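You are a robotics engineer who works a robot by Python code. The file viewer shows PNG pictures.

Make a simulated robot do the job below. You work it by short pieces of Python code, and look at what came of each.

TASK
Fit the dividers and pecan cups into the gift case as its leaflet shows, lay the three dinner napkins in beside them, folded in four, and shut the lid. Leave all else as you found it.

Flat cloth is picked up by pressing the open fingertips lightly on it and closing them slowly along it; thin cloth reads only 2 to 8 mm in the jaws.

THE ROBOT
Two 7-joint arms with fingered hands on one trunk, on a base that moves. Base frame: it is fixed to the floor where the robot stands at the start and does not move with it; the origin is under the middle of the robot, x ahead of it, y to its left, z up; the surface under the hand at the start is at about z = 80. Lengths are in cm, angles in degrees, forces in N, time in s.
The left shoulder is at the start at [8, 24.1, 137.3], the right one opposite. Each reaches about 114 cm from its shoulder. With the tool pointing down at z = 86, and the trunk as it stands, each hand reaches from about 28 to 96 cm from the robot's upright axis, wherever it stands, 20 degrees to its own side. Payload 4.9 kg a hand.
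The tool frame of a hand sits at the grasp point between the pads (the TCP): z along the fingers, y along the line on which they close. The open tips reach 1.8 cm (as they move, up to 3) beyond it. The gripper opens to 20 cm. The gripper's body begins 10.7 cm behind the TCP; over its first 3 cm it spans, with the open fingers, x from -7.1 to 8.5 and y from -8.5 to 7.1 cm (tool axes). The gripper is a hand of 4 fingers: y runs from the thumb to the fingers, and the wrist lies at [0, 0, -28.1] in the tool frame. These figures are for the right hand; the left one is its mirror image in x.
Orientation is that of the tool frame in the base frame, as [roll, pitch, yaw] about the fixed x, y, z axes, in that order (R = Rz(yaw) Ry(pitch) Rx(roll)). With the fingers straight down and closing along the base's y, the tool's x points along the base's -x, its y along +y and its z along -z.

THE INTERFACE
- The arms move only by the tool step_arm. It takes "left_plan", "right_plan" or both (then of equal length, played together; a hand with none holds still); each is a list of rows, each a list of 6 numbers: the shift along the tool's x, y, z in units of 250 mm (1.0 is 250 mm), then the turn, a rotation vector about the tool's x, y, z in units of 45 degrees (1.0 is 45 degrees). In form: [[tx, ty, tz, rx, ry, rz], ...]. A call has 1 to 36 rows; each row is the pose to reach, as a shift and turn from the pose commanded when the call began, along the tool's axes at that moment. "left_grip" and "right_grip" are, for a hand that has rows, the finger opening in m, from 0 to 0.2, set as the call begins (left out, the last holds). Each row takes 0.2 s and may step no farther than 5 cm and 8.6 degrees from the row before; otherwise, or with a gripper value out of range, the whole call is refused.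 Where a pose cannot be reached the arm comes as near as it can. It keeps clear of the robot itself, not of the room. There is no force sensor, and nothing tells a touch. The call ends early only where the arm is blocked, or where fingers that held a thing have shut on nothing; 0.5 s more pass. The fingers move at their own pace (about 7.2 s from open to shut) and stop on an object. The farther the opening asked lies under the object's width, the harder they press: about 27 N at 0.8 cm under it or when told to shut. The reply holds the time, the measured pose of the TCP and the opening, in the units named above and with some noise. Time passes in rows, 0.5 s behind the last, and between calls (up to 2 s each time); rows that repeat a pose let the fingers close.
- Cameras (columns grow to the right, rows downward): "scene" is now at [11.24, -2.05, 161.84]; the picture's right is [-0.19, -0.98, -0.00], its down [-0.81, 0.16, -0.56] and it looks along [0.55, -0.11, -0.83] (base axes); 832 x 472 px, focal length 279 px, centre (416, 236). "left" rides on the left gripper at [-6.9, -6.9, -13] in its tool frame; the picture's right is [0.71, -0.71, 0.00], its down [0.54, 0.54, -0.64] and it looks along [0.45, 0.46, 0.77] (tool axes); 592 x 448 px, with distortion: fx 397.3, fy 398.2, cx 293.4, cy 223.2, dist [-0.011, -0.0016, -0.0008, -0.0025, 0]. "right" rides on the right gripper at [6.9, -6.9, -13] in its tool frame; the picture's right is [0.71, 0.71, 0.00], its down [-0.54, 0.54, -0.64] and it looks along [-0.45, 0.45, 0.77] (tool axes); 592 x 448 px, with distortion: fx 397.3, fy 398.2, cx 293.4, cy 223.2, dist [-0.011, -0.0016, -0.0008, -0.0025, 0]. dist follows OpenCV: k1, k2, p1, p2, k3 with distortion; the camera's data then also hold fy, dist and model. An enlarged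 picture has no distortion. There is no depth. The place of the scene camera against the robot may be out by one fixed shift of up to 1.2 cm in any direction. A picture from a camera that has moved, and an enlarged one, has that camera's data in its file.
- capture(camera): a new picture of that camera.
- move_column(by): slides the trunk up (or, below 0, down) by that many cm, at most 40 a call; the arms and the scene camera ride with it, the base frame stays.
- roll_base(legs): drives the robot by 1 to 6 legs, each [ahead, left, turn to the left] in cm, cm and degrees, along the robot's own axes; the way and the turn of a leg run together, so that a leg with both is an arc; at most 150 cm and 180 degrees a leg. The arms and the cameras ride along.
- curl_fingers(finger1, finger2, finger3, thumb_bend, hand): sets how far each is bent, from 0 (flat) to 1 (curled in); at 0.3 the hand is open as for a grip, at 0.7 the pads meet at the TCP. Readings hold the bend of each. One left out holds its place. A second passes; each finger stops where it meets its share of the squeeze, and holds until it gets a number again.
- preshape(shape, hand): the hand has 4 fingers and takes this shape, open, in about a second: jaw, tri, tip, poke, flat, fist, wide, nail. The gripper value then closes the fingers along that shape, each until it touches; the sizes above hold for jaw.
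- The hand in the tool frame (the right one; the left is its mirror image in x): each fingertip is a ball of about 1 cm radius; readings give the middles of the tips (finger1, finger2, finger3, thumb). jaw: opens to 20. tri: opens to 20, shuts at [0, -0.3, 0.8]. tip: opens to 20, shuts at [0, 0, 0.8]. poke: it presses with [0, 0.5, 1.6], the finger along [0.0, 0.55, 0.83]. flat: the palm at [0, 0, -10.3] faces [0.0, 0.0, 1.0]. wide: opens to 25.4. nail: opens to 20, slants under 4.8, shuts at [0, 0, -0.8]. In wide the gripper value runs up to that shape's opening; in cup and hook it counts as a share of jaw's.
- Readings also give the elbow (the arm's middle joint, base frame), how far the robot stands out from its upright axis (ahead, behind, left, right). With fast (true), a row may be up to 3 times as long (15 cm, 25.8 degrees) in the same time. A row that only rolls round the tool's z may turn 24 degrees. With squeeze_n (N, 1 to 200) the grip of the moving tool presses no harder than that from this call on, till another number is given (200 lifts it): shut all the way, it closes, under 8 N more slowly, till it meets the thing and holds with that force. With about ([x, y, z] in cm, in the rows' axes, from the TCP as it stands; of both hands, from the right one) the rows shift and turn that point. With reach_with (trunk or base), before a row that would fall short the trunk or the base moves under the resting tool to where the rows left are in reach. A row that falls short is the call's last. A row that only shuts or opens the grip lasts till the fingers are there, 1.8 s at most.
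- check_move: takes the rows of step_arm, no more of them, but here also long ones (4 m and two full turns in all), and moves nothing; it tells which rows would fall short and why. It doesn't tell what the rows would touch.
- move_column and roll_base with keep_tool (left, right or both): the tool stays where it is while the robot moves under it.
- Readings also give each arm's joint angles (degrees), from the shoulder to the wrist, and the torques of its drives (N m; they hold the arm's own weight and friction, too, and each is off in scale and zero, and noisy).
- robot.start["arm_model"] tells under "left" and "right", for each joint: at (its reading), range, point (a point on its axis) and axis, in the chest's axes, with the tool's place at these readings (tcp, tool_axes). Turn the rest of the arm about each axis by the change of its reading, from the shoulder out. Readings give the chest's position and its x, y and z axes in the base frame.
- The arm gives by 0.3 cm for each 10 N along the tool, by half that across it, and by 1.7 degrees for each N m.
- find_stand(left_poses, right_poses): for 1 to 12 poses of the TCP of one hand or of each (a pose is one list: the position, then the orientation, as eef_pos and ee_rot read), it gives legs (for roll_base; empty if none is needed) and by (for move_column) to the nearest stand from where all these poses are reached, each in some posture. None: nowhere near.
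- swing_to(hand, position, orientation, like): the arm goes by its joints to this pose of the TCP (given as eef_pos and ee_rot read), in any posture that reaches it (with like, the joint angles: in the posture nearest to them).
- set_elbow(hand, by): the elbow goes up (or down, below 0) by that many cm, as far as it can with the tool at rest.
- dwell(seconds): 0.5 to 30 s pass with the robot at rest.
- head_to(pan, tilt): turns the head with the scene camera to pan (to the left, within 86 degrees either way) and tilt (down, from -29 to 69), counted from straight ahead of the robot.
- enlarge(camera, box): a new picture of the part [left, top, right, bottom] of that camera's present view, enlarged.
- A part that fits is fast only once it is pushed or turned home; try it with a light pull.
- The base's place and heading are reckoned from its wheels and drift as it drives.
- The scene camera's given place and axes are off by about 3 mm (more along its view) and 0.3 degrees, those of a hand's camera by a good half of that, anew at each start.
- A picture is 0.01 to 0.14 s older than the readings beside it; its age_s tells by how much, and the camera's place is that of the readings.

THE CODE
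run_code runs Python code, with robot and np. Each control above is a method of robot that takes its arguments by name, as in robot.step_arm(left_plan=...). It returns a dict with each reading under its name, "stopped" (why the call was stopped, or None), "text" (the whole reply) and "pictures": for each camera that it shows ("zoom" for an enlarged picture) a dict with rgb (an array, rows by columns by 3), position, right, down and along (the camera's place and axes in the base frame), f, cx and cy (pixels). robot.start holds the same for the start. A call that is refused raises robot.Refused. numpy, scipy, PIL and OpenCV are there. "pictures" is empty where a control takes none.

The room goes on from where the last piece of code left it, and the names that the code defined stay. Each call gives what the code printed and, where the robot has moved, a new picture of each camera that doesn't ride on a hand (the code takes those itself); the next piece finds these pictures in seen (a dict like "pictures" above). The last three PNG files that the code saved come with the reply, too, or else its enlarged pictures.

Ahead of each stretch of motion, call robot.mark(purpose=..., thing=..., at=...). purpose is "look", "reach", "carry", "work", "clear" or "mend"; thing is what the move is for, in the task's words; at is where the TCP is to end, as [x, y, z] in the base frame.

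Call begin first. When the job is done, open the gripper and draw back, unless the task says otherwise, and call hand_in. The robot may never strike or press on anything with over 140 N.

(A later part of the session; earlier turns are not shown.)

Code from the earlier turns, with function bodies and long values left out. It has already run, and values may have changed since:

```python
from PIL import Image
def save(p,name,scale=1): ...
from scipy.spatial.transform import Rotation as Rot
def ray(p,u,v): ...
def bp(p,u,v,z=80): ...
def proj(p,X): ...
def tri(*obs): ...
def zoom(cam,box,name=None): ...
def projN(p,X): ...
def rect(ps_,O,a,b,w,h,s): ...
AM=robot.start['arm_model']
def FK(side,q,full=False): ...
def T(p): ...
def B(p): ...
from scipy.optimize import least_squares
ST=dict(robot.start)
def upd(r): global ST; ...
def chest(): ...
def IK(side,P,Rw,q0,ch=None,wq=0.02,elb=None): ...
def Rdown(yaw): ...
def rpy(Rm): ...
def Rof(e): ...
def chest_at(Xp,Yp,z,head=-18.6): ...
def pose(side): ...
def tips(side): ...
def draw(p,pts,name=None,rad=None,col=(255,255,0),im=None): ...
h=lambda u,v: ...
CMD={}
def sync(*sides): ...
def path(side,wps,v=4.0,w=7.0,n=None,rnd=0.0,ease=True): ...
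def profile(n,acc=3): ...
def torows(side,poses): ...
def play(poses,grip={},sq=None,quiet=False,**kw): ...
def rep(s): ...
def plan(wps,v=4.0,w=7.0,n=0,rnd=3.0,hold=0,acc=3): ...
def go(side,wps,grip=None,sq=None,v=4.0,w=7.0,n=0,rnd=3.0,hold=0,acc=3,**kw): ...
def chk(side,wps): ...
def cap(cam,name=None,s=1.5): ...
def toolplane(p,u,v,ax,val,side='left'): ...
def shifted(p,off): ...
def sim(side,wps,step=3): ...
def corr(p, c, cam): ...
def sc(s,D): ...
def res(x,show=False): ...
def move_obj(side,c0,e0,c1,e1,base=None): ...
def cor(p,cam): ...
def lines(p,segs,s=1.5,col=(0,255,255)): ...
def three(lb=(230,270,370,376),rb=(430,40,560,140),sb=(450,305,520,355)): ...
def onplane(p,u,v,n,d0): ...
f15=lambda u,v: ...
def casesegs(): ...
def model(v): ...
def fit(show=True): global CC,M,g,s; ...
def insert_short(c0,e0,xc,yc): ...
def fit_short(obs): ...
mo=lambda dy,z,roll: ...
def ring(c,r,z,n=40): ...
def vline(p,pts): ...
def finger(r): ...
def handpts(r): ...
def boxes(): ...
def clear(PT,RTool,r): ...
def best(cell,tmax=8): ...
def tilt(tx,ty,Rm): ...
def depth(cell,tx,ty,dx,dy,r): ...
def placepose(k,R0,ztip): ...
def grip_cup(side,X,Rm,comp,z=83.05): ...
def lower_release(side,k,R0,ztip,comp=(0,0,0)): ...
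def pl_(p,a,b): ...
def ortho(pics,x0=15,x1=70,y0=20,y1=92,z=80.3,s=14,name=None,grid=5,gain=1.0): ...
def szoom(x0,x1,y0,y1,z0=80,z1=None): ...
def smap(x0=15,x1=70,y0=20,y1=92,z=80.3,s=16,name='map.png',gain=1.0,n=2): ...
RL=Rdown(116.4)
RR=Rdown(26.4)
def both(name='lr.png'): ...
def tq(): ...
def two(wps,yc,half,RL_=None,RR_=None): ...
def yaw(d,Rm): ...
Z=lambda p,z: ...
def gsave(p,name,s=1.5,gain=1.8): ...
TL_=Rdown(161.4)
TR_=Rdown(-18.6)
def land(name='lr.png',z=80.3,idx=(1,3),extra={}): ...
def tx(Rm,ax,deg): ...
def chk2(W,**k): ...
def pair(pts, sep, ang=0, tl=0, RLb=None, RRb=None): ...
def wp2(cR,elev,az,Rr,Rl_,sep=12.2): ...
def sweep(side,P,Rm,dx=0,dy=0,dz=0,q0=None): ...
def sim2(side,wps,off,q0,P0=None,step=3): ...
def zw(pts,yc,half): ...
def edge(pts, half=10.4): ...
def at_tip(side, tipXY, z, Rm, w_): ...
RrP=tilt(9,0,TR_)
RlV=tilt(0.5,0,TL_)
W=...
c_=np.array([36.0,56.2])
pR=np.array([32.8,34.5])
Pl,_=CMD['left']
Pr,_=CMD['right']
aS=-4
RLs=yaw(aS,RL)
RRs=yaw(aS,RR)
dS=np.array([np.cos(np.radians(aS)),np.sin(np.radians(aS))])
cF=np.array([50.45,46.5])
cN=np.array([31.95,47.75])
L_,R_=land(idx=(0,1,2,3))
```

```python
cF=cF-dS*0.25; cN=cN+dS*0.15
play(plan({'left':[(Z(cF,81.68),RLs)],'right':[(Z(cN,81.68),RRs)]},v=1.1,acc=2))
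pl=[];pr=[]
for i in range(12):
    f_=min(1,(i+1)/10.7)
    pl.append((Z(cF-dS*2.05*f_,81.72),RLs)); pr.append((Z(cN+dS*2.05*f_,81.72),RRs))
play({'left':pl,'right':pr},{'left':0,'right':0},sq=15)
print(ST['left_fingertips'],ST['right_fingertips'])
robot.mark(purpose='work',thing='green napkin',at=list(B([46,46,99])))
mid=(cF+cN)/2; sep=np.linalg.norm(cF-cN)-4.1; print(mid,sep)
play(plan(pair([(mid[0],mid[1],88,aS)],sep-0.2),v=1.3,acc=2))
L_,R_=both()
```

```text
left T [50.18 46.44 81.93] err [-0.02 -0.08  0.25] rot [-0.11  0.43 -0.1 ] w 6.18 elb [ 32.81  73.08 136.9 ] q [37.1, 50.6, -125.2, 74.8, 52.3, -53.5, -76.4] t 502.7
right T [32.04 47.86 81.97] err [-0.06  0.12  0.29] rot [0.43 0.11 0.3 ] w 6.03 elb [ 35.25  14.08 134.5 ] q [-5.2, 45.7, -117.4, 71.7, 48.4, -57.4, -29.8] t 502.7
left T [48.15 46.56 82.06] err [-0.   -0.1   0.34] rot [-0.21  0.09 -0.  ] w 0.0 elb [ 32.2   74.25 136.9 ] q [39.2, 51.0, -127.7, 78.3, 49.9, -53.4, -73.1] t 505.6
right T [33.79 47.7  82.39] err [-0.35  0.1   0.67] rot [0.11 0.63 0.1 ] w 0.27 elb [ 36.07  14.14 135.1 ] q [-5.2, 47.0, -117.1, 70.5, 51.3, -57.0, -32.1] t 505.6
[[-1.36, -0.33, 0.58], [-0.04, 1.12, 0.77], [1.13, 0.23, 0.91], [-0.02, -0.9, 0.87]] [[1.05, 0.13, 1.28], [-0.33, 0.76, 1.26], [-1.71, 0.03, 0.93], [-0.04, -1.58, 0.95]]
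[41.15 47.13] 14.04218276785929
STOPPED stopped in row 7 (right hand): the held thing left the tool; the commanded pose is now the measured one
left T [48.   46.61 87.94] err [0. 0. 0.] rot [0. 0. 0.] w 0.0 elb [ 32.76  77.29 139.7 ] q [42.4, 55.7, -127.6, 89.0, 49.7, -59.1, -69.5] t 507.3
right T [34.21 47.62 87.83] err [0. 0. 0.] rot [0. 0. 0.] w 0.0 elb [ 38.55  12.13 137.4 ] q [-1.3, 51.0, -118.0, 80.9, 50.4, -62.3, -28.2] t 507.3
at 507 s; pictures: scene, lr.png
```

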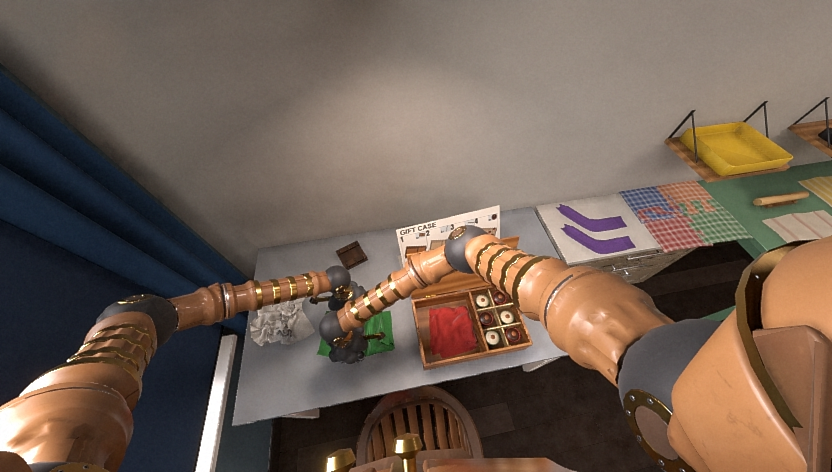

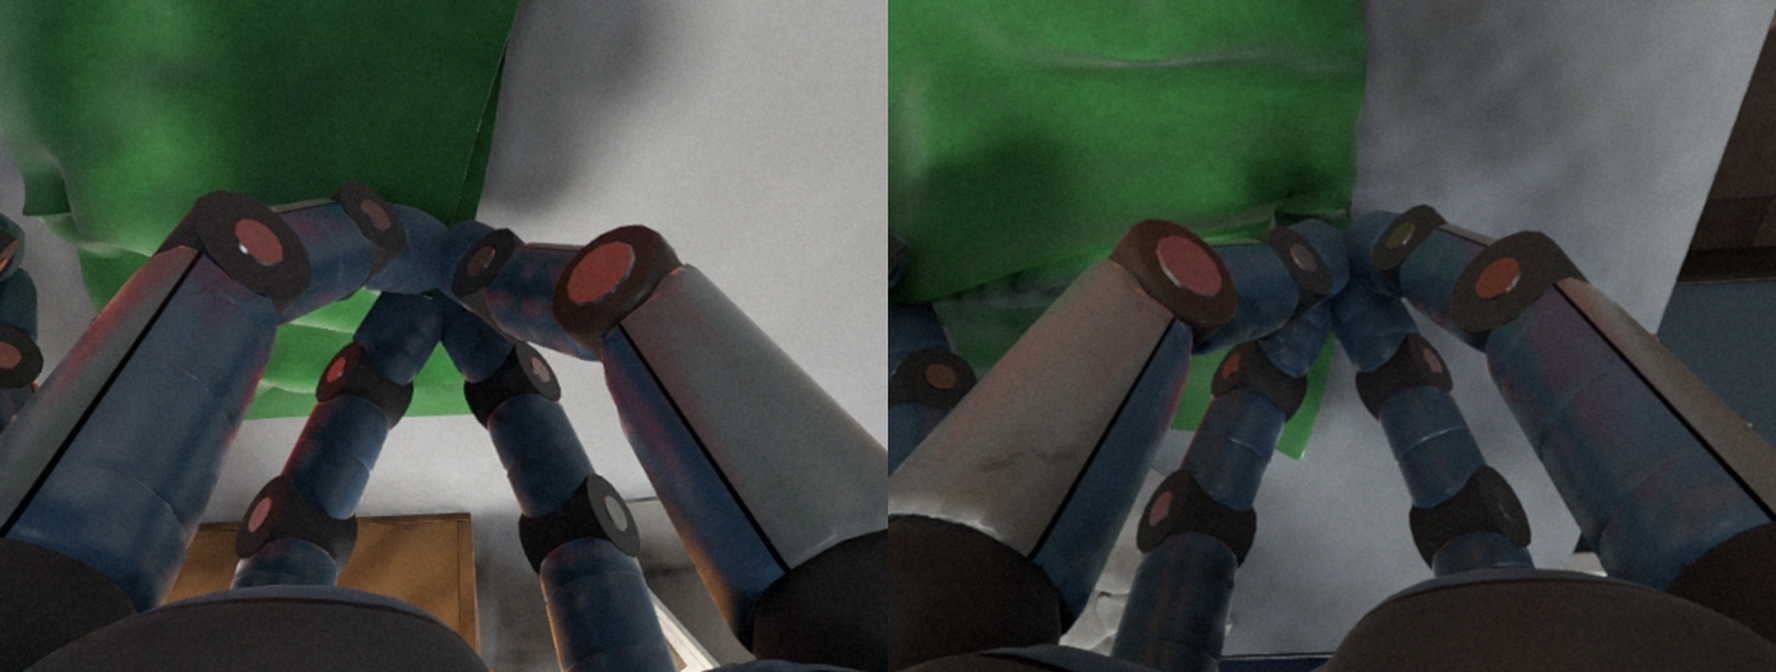

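```python
robot.mark(purpose='mend',thing='green napkin',at=list(B([32,47.7,82])))
W={'left':[(B([49.2,46.55,83.2]),RLs)],'right':[(B([31.5,47.75,86.5]),RRs)]}
pp=plan(W,n=7,hold=9)
play(pp,{'right':9})
L_,R_=land(idx=(0,1,2,3))
ortho([R_],24,52,30,66,80.5,22,'m2.png',gain=1.7);
```

```text
left T [49.18 46.57 83.23] err [-0.02  0.02  0.03] rot [-0.22 -0.06 -0.1 ] w 0.0 elb [ 32.51  74.57 137.5 ] q [39.3, 51.8, -126.8, 79.4, 50.2, -54.6, -73.4] t 510.6
right T [31.48 47.73 86.48] err [-0.02 -0.02 -0.02] rot [0.15 0.13 0.2 ] w 8.88 elb [ 37.34  12.57 136.2 ] q [-2.2, 48.9, -118.5, 80.8, 48.0, -62.4, -26.0] t 510.6
at 511 s; pictures: scene, lr.png, m2.png
```

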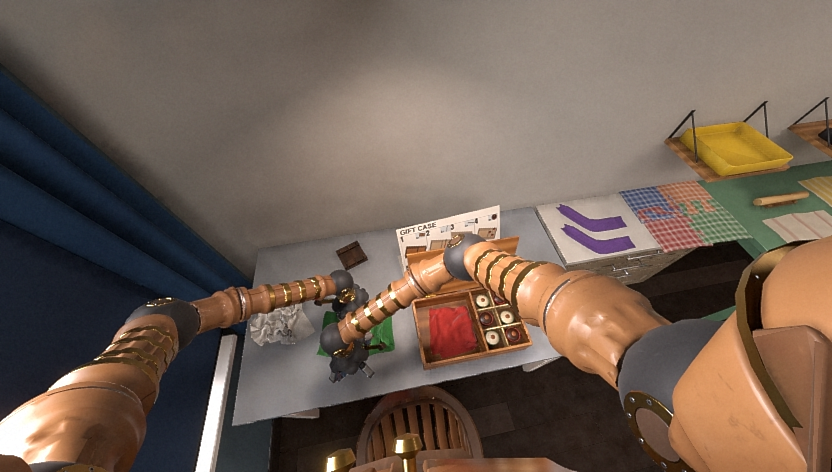

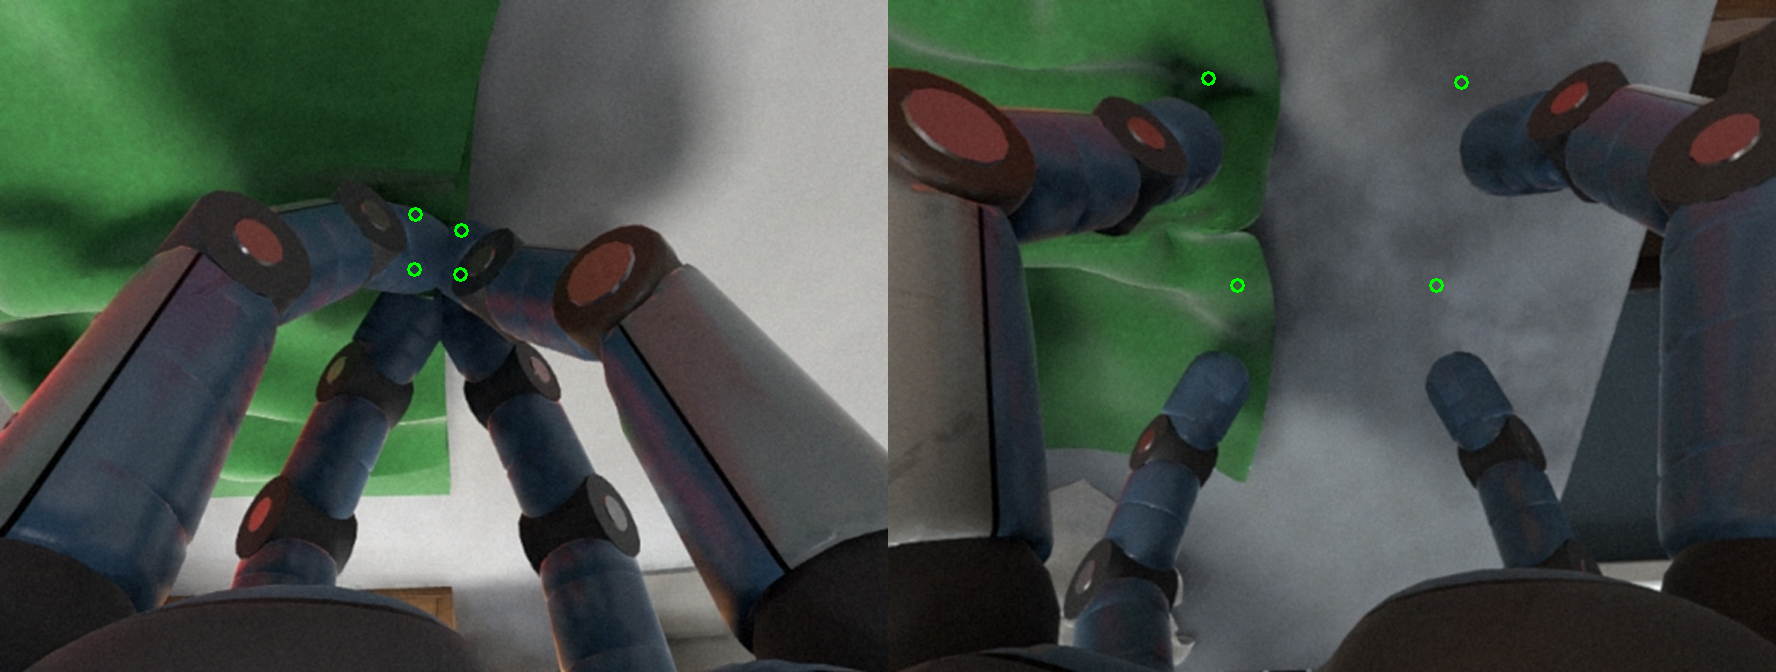

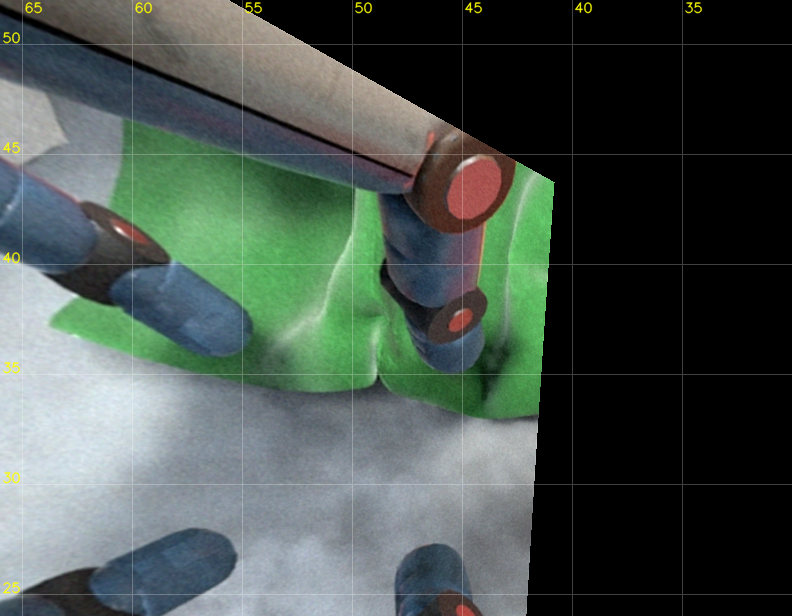

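```python
cN=np.array([32.9,48.3])
go('right',[(Z(cN,84),RRs),(Z(cN,81.7),RRs)],v=1.3,acc=2,rnd=0.5)
pr=[(Z(cN+dS*2.4*min(1,(i+1)/16),81.75+0.15*max(0,(i-10)/7)),RRs) for i in range(18)]
play({'right':pr},{'right':0},sq=15)
print(ST['right_fingertips'])
L_,R_=both('lr0.png')
play(plan({'left':[(B([49.0,46.8,87.5]),RLs)],'right':[(Z(cN+dS*2.4,87.5),RRs)]},v=1.2,acc=2))
L_,R_=both()
```

```text
right T [32.9  48.38 82.  ] err [-0.    0.08  0.3 ] rot [ 0.06 -0.22  0.1 ] w 8.94 elb [ 35.37  14.96 134.8 ] q [-6.7, 46.2, -116.8, 70.1, 49.6, -57.2, -30.2] t 512.4
right T [35.32 48.28 82.17] err [0.02 0.14 0.27] rot [ 0.14 -0.01  0.1 ] w 0.27 elb [ 35.85  14.81 135.2 ] q [-6.3, 46.9, -115.7, 68.2, 51.6, -56.6, -33.8] t 516.4
[[1.44, 0.0, 1.03], [0.09, 1.26, 1.01], [-1.53, 0.23, 0.89], [0.0, -1.18, 0.88]]
left T [49.01 46.82 87.54] err [0.01 0.02 0.04] rot [-0.22 -0.06 -0.1 ] w 0.0 elb [ 32.86  77.   139.6 ] q [42.0, 55.3, -126.8, 87.2, 50.1, -58.4, -71.0] t 518.2
right T [35.3  48.13 87.54] err [0.01 0.   0.04] rot [ 0.14 -0.01  0.1 ] w 0.27 elb [ 38.39  12.6  137.4 ] q [-2.2, 50.8, -116.8, 78.6, 51.2, -62.0, -29.9] t 518.2
at 518 s; pictures: scene, lr0.png, lr.png
```

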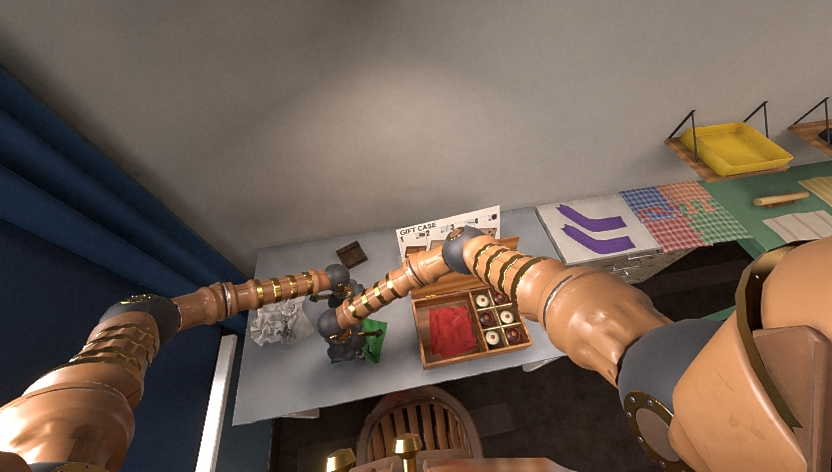

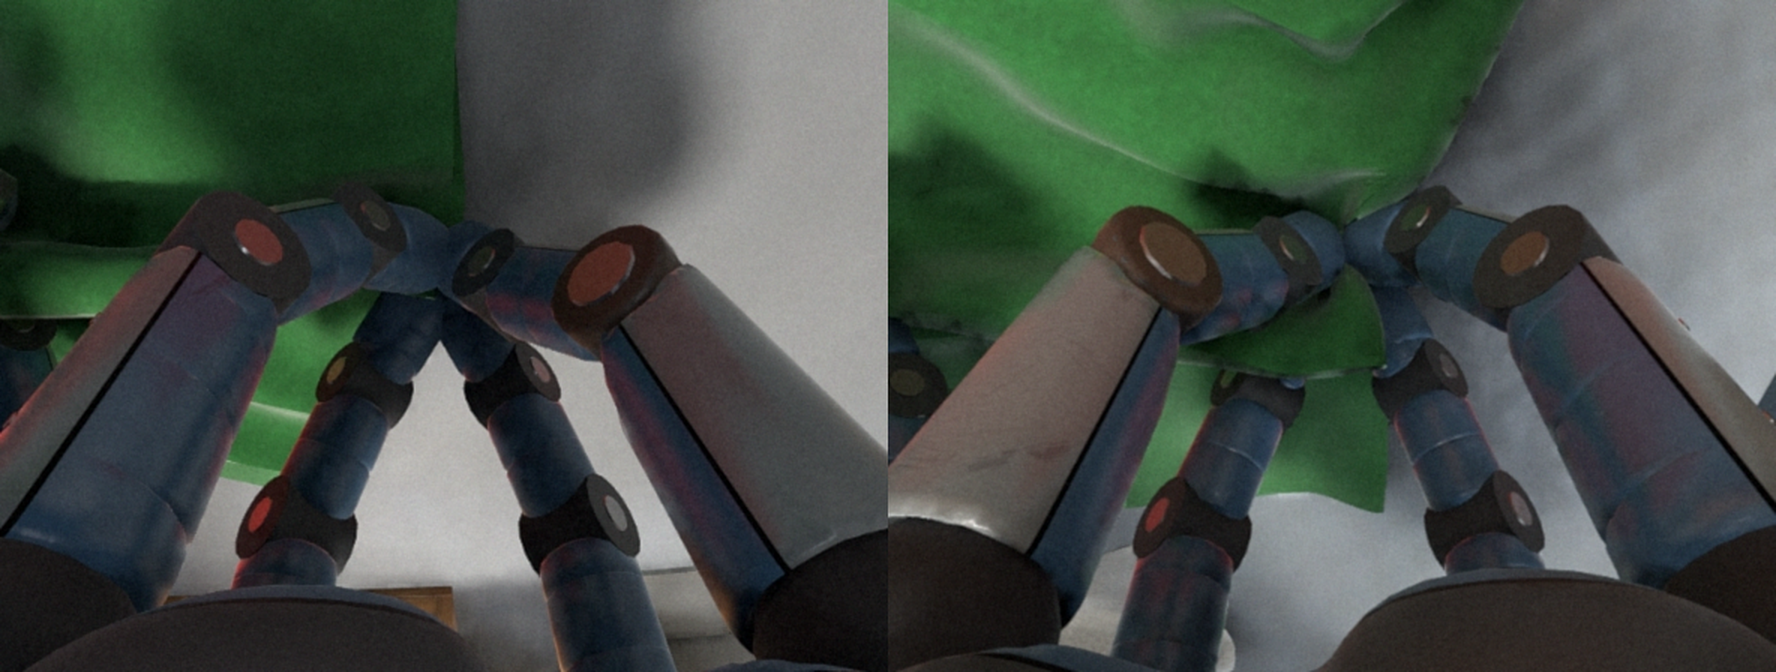

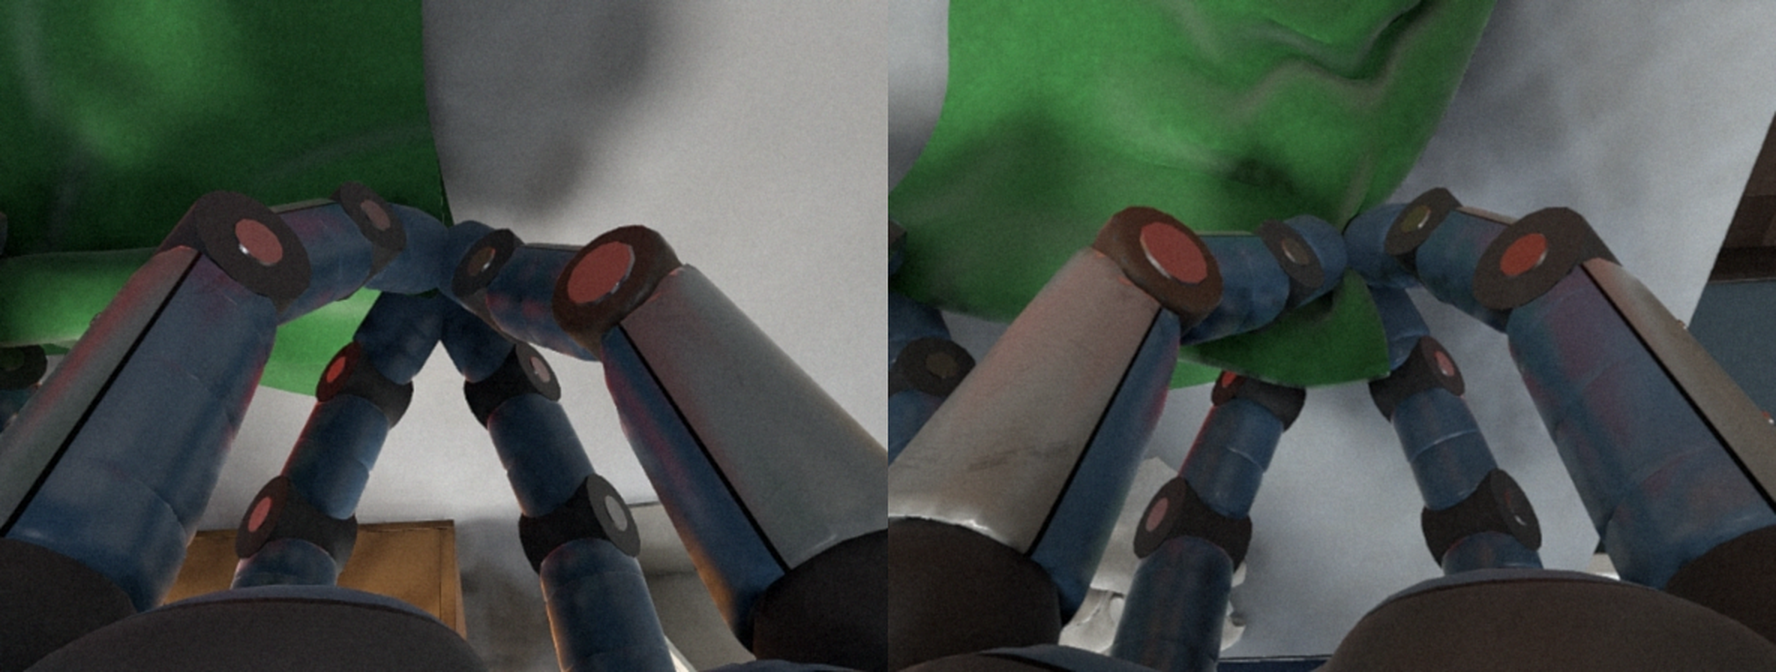

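```python
robot.mark(purpose='work',thing='green napkin',at=list(B([44,44,100])))
W={'left':[(B([48,46.5,94]),RLs),(B([43.8,44,100.5]),RL)],'right':[(B([34.3,47.3,93.3]),RRs),(B([30.0,44,99]),RR)]}
play(plan(W,v=1.8,acc=3))
L_,R_=both()
ps=szoom(24,50,34,56,82,100); Image.fromarray(np.clip(ps['rgb']*1.3,0,255).astype(np.uint8)).save('z.png')
smap(22,52,-4,28,81.3,20,'m.png',1.2);
```

```text
left T [ 43.77  44.02 100.49] err [-0.03  0.02 -0.01] rot [-0.14  0.   -0.2 ] w 0.0 elb [ 33.13  81.21 143.8 ] q [46.5, 61.8, -124.9, 111.0, 49.0, -72.3, -55.7] t 521.1
right T [30.   44.   99.02] err [ 0.   -0.    0.02] rot [ 0.14 -0.28 -0.1 ] w 0.27 elb [ 42.23   7.14 141.7 ] q [6.4, 58.4, -120.8, 104.7, 49.3, -73.2, -20.7] t 521.1
at 522 s; pictures: scene, lr.png, z.png, m.png
```

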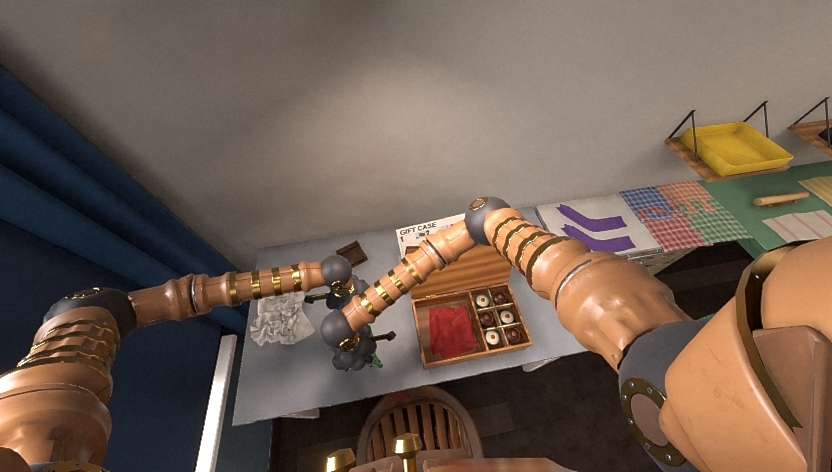

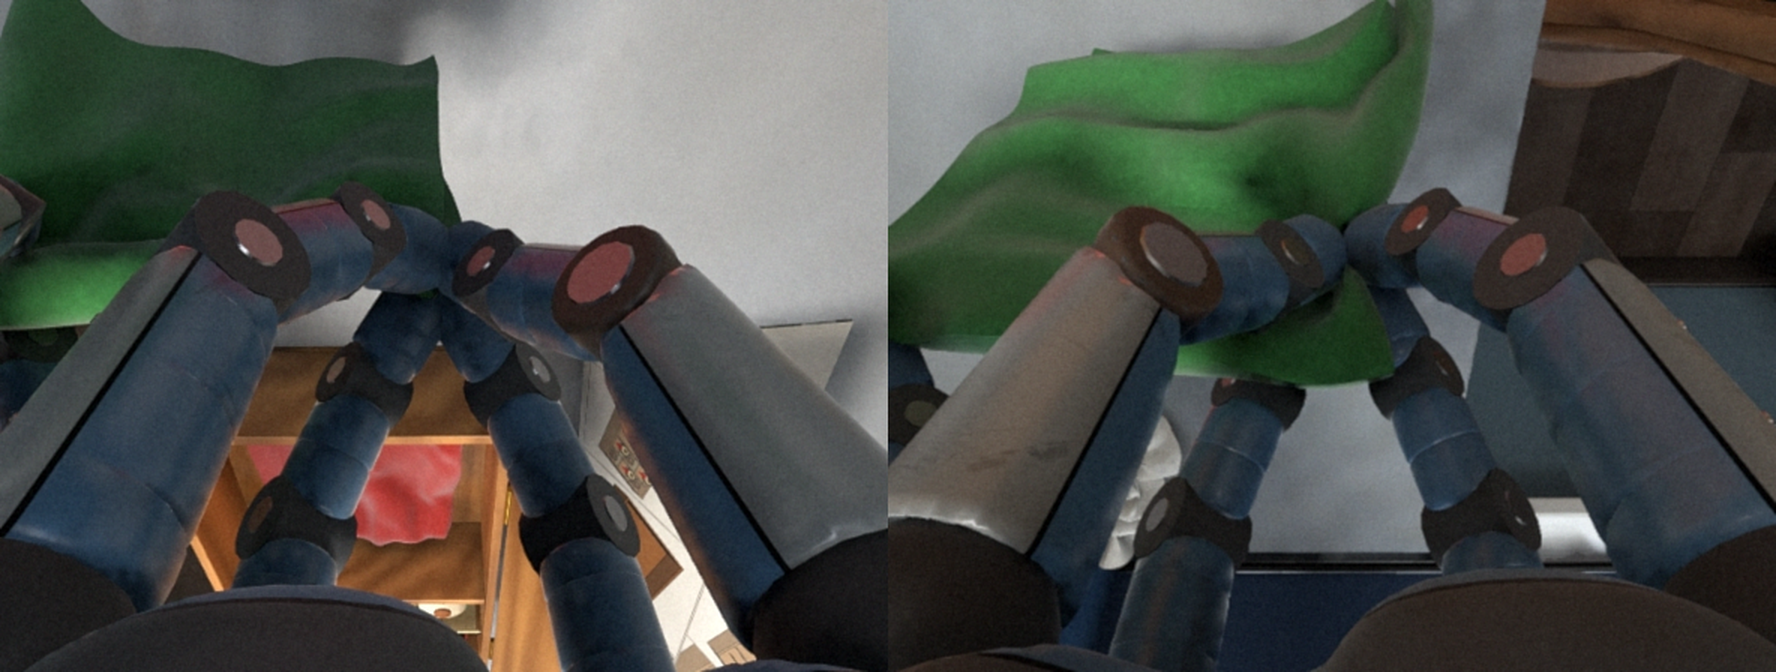

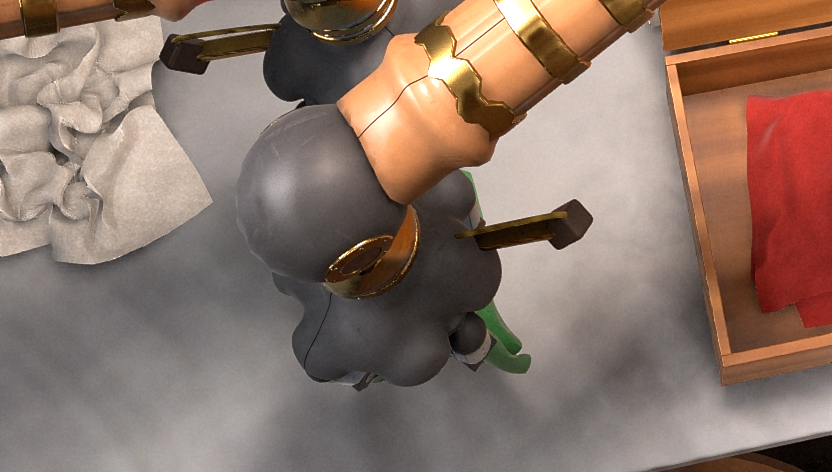

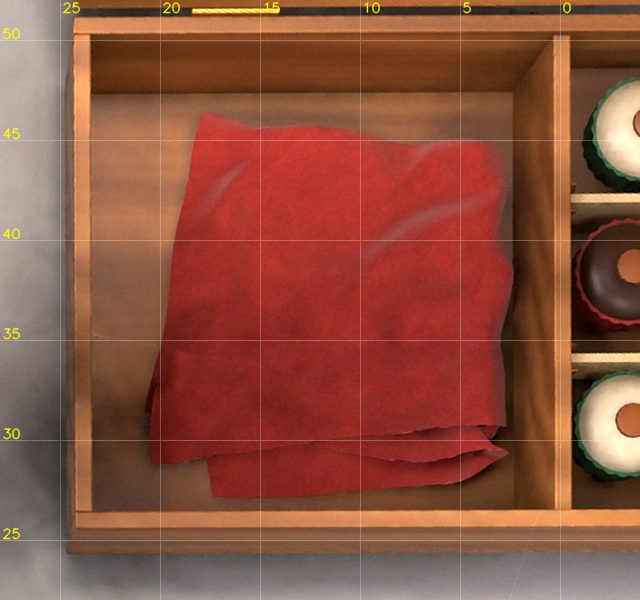

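```python
Rr_=tilt(0,-5,RR); Rl_=tilt(0,-3,RL)
pts=[(35,95.5),(26,92.3),(16,91.8),(7.2,88.9)]
W={'left':[(B([43.3,y_,z_+0.4]),Rl_) for y_,z_ in pts],'right':[(B([29.5,y_,z_-0.4]),Rr_) for y_,z_ in pts]}
chk2(W,v=2.0); sim('left',W['left'],4); sim('right',W['right'],4); print(T(chest()[0]))
```

```text
right hand would fall short: row 17, 18, 19, 20, 21, 22, 23 (row 17: joint 3 at its end (1 is at the shoulder); short by 1.4 cm and 0.0 degrees; another posture of the arm reaches the last pose; with reach_with the robot looks for a place from which the rows are in reach)
left fingertips at the last pose, as now bent (base frame): [[43.1, -5.7, 88.6], [42.4, -7.5, 88.4], [43.7, -8.1, 88.4], [44.2, -6.6, 88.4]]
right fingertips at the last pose, as now bent (base frame): [[29.0, -3.3, 87.4], [29.8, -1.6, 87.4], [31.6, -1.8, 87.7], [30.8, -3.6, 87.7]]
0 [ 43.77  43.42 100.2 ] [  45.   61. -124.  110.   49.  -73.  -55.] 0.0 elb [ 33.71  80.89 143.06]
4 [43.31 31.68 94.75] [  30.   51. -119.   98.   42.  -73.  -49.] 0.0 elb [ 35.58  70.04 137.31]
8 [43.3  16.52 91.97] [   4.   47. -105.   79.   45.  -72.  -47.] 0.0 elb [ 36.74  54.71 135.39]
12 [43.3  7.2 89.3] [-16.  47. -95.  59.  50. -66. -49.] 0.0 elb [ 35.02  43.52 136.2 ]
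0 [29.97 43.41 98.74] [   8.   59. -122.  105.   49.  -72.  -21.] 0.0 elb [ 42.46   6.89 141.9 ]
4 [29.51 31.5  93.88] [  20.   60. -138.  111.   35.  -68.  -16.] 0.0 elb [ 41.3   -1.78 142.09]
8 [29.5  16.45 91.15] [  69.   49. -147.  115.   21.  -71.  -53.] 0.13 elb [ 19.2  -20.75 135.51]
12 [29.5  7.2 88.5] [  92.   47. -147.  111.   23.  -68.  -78.] 1.71 elb [  6.8  -22.82 134.45]
[ -2.48  31.51 166.98]
at 522 s; pictures: scene
```

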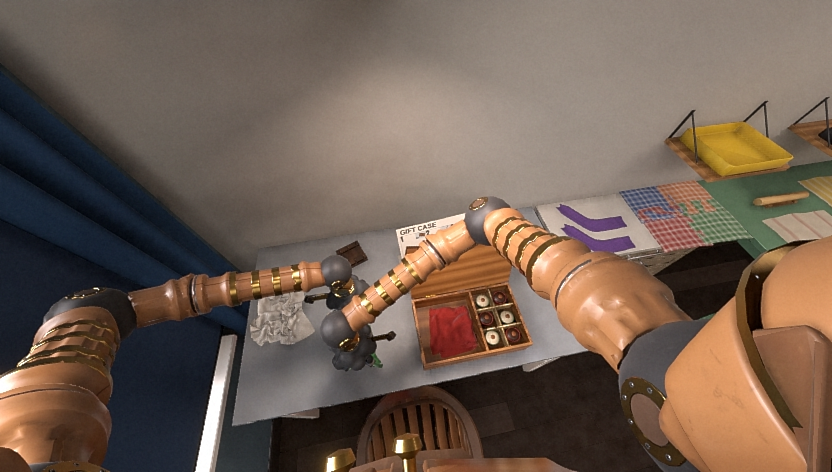

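```python
c0,Cx0=chest()
def post(side,P,Rm,j2,off,q0):
    ch=(c0+B(off),Cx0); rg=np.array(AM[side]['range'])
    Pl=Cx0.T@(P-ch[0]); Rl=Cx0.T@Rm
    def f(x):
        p,A,pts=FK(side,x,True)
        return np.concatenate([p-Pl,30*Rot.from_matrix(Rl.T@A).as_rotvec(),[0.05*(x[1]-j2)]])
    q=least_squares(f,np.clip(q0,rg[:,0]+1,rg[:,1]-1),bounds=(rg[:,0],rg[:,1])).x
    print('post',q.round(0),T(Cx0@FK(side,q,True)[2][3]+ch[0]).round(0)); return q
Rr_=tilt(0,-2,RR)
W={'left':[(B([43.3,y_,z_+0.4]),Rl_) for y_,z_ in pts],'right':[(B([29.5,y_,z_-0.4]),Rr_) for y_,z_ in pts]}
for dz,j2 in ((0,42),(0,35),(-10,45)):
    print(dz,j2)
    q=post('right',*CMD['right'],j2,[0,0,dz],np.array(ST['right_joint angles']))
    sim2('right',W['right'],[0,0,dz],q,step=4)
```

```text
0 42
post [  18.   42. -112.  105.   38.  -86.  -36.] [ 34.   3. 133.]
0 [30.  43.4 98.7] [  19.   42. -113.  105.   38.  -86.  -36.] 0.0 elb [ 34.   3. 133.]
4 [29.5 31.5 93.9] [  35.   48. -132.  110.   32.  -76.  -35.] 0.0 elb [ 33.  -8. 135.]
8 [29.5 16.4 91.2] [  53.   58. -147.  114.   28.  -64.  -40.] 0.0 elb [ 29. -19. 140.]
12 [29.5  7.2 88.5] [  92.   47. -147.  110.   24.  -69.  -79.] 0.64 elb [  7. -23. 134.]
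0 35
post [  22.   35. -109.  105.   33.  -91.  -42.] [ 30.   3. 130.]
0 [30.  43.4 98.7] [  23.   35. -110.  105.   33.  -91.  -42.] 0.0 elb [ 30.   2. 130.]
4 [29.5 31.5 93.9] [  41.   43. -132.  110.   29.  -80.  -41.] 0.0 elb [ 29.  -9. 133.]
8 [29.5 16.4 91.2] [  56.   56. -147.  114.   28.  -66.  -42.] 0.0 elb [ 27. -20. 140.]
12 [29.5  7.2 88.5] [  92.   47. -147.  110.   24.  -69.  -79.] 0.64 elb [  7. -23. 134.]
-10 45
post [  17.   45. -105.  115.   43.  -97.  -33.] [ 36.   3. 125.]
0 [30.  43.4 98.7] [  18.   45. -106.  116.   43.  -97.  -33.] 0.0 elb [ 36.   2. 125.]
4 [29.5 31.5 93.9] [  37.   51. -127.  123.   37.  -87.  -33.] 0.0 elb [ 34.  -9. 127.]
8 [29.5 16.4 91.2] [  54.   64. -143.  128.   33.  -73.  -38.] 0.0 elb [ 30. -22. 135.]
12 [29.5  7.2 88.5] [  72.   66. -147.  126.   30.  -67.  -54.] 0.0 elb [ 20. -29. 136.]
at 522 s; pictures: none, as the robot has not moved
```

```python
robot.mark(purpose='carry',thing='green napkin',at=list(B([43.3,7.2,89.3])))
upd(robot.move_column(by=-12,keep_tool='both')); sync('left','right'); rep('left'); rep('right')
def ok2(W,**k):
    pp=plan(W,**k); n=len(next(iter(pp.values())))
    ii=np.linspace(0,n-1,min(n,36)).astype(int)
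    t_=robot.check_move(**{s+'_plan':torows(s,[pp[s][i] for i in ii]) for s in pp})['text'].split('\n')[0]; print(t_)
    return 'every row' in t_
if ok2(W,v=2.0):
    play(plan(W,v=2.0,rnd=3))
    L_,R_=both()
    ps=szoom(22,50,-2,28,81,90); Image.fromarray(ps['rgb']).save('z.png')
```

```text
left T [ 43.76  44.05 100.59] err [0. 0. 0.] rot [0. 0. 0.] w 0.0 elb [ 34.73  83.65 137.4 ] q [47.5, 69.1, -116.7, 123.5, 57.3, -81.1, -52.3] t 524.1
right T [29.99 44.03 99.05] err [0. 0. 0.] rot [0. 0. 0.] w 0.27 elb [ 45.27   6.27 135.  ] q [7.5, 65.4, -113.6, 117.3, 56.7, -82.4, -16.9] t 524.1
every row is in reach
left T [43.57  7.25 89.11] err [ 0.27  0.05 -0.19] rot [0.21 0.1  0.34] w 0.0 elb [ 39.55  47.39 128.1 ] q [-7.1, 53.5, -96.7, 79.3, 51.5, -78.5, -42.4] t 529.7
right T [29.65  7.19 88.47] err [ 0.15 -0.01 -0.03] rot [0.14 0.16 0.29] w 0.27 elb [ 23.26 -28.99 135.9 ] q [67.4, 69.0, -146.8, 128.6, 31.5, -67.1, -48.8] t 529.7
at 530 s; pictures: scene, lr.png, z.png
```

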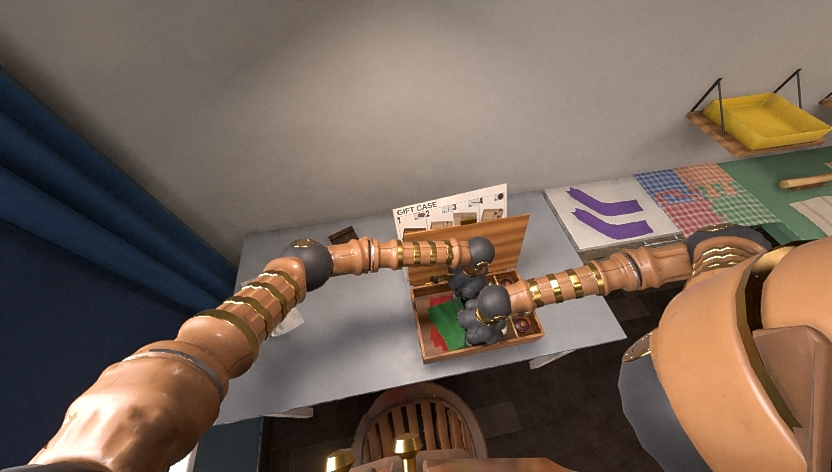

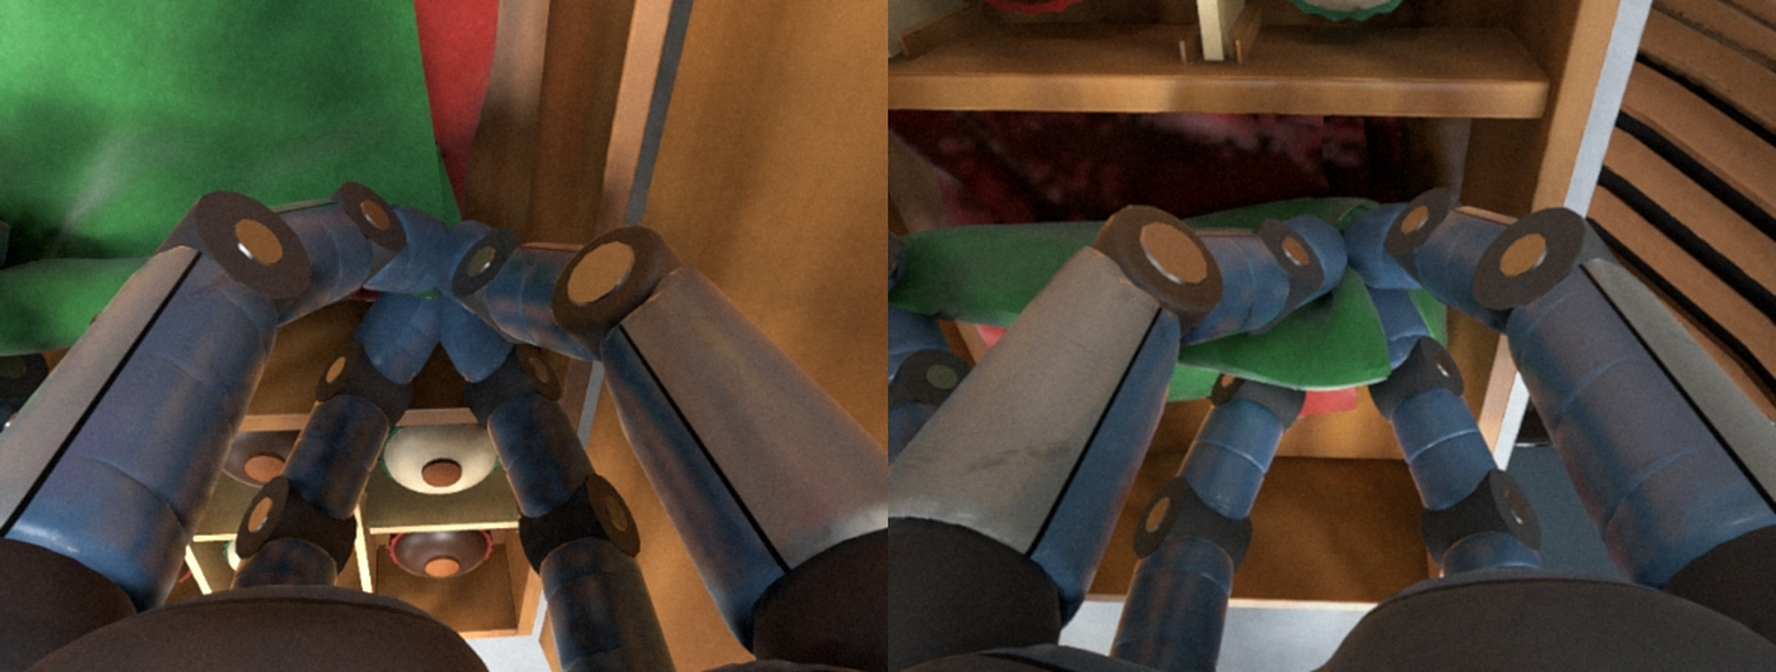

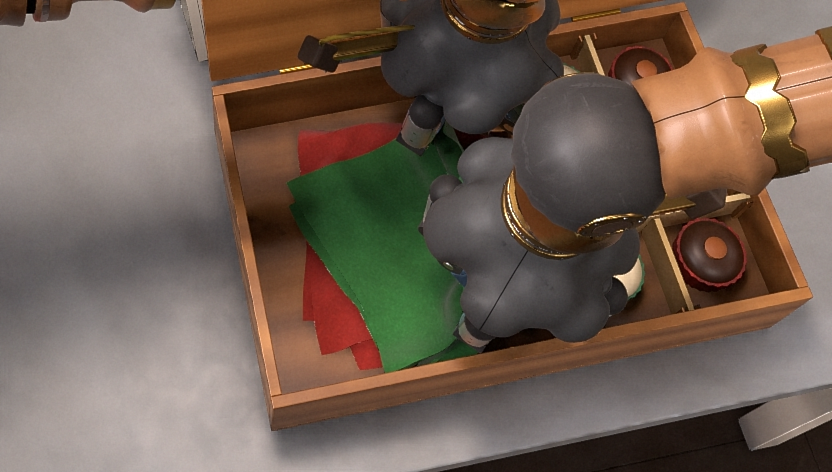

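```python
robot.mark(purpose='clear',thing='green napkin',at=list(B([43,9,96])))
W={'left':[(B([43.0,7.4,88.2]),Rl_)],'right':[(B([29.9,7.6,88.4]),Rr_)]}
play(plan(W,n=4,hold=3),{'left':3.2,'right':3.8})
L_,R_=both()
ps=szoom(22,50,-2,28,81,90); Image.fromarray(ps['rgb']).save('z.png')
```

```text
left T [43.26  7.46 88.02] err [ 0.26  0.06 -0.18] rot [0.28 0.46 0.24] w 3.09 elb [ 39.11  47.45 127.6 ] q [-7.1, 52.7, -97.0, 78.4, 51.2, -77.7, -42.9] t 531.4
right T [29.97  7.57 88.35] err [ 0.07 -0.03 -0.05] rot [ 0.07 -0.05  0.28] w 3.84 elb [ 23.48 -28.71 135.6 ] q [66.9, 68.6, -146.5, 128.2, 31.4, -67.3, -48.6] t 531.4
at 531 s; pictures: scene, lr.png, z.png
```

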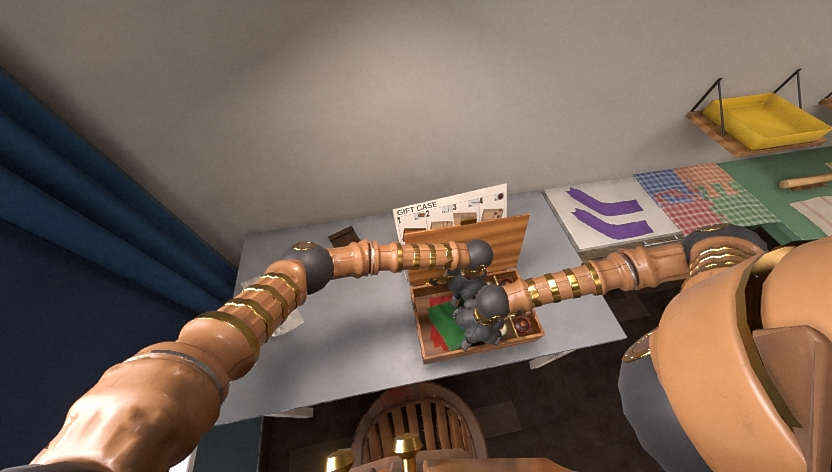

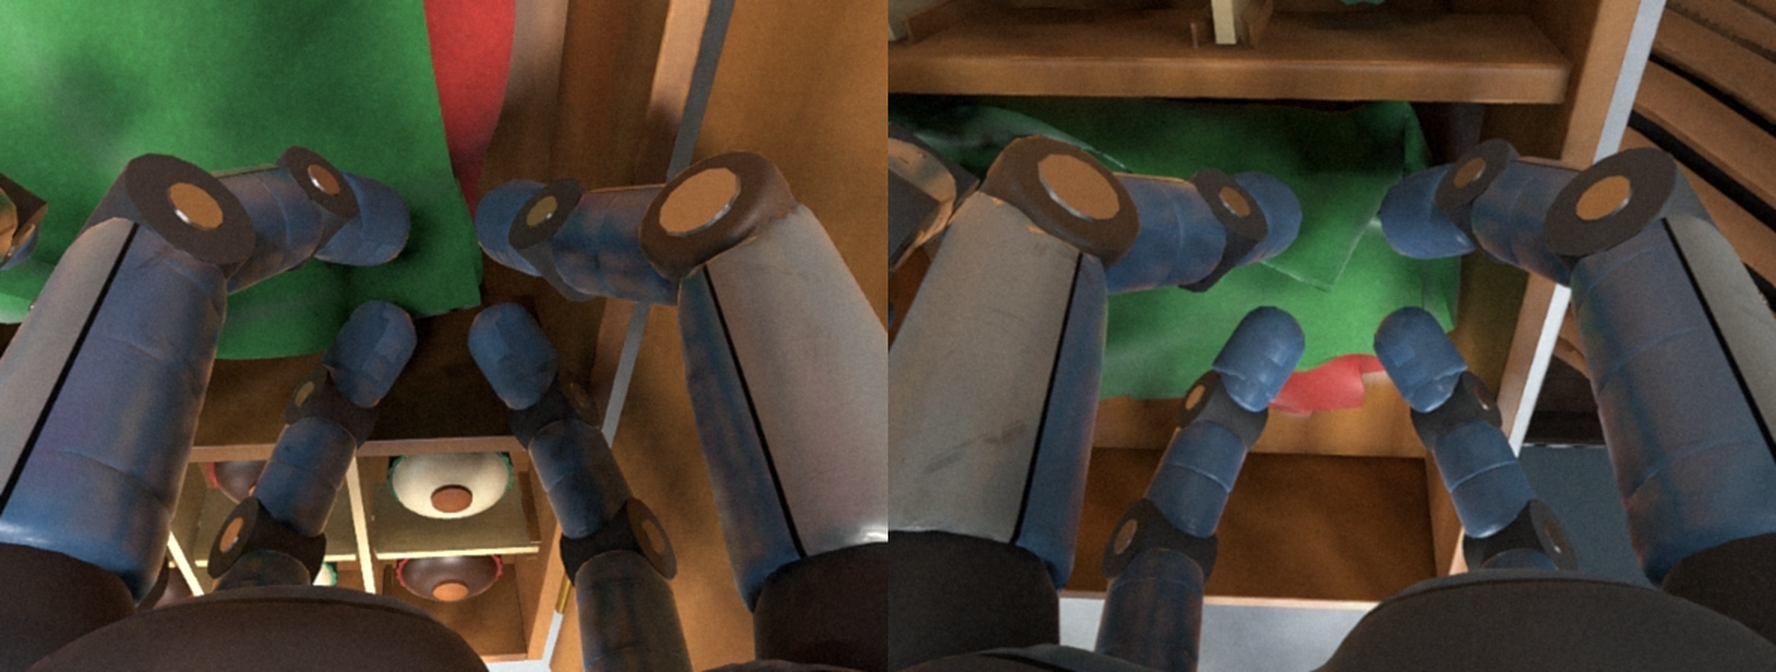

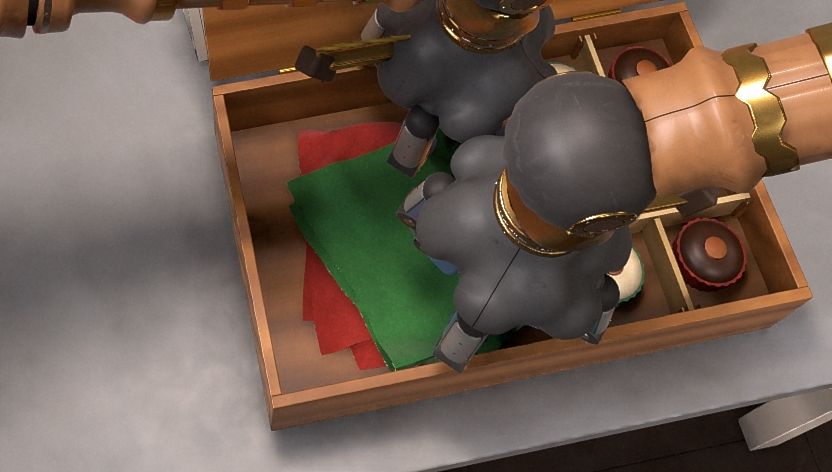

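```python
W={'left':[(B([43.0,8,93]),Rl_),(B([43,18,98]),RL),(B([46,42,99]),RL)],'right':[(B([30,7.6,92]),Rr_),(B([31,6.5,96]),RR),(B([33,5.5,99]),RR)]}
if ok2(W,v=3.5,rnd=2): play(plan(W,v=3.5,rnd=2))
L_,R_=both()
ps=szoom(22,50,-2,28,81,90); Image.fromarray(ps['rgb']).save('z.png')
pz=cor(zoom('right',[130,0,430,225],'z2.png'),'right')
```

```text
every row is in reach
left T [46.07 42.04 98.94] err [ 0.07  0.04 -0.06] rot [ 0.07 -0.07  0.2 ] w 3.06 elb [ 35.02  81.53 134.7 ] q [45.3, 65.1, -114.1, 118.2, 56.4, -82.7, -54.9] t 534.9
right T [33.22  5.5  99.  ] err [0.22 0.   0.  ] rot [-0.14 -0.    0.2 ] w 3.84 elb [ 25.14 -31.42 144.2 ] q [67.2, 79.7, -135.5, 137.2, 47.0, -69.8, -52.2] t 534.9
at 535 s; pictures: scene, lr.png, z.png, z2.png
```

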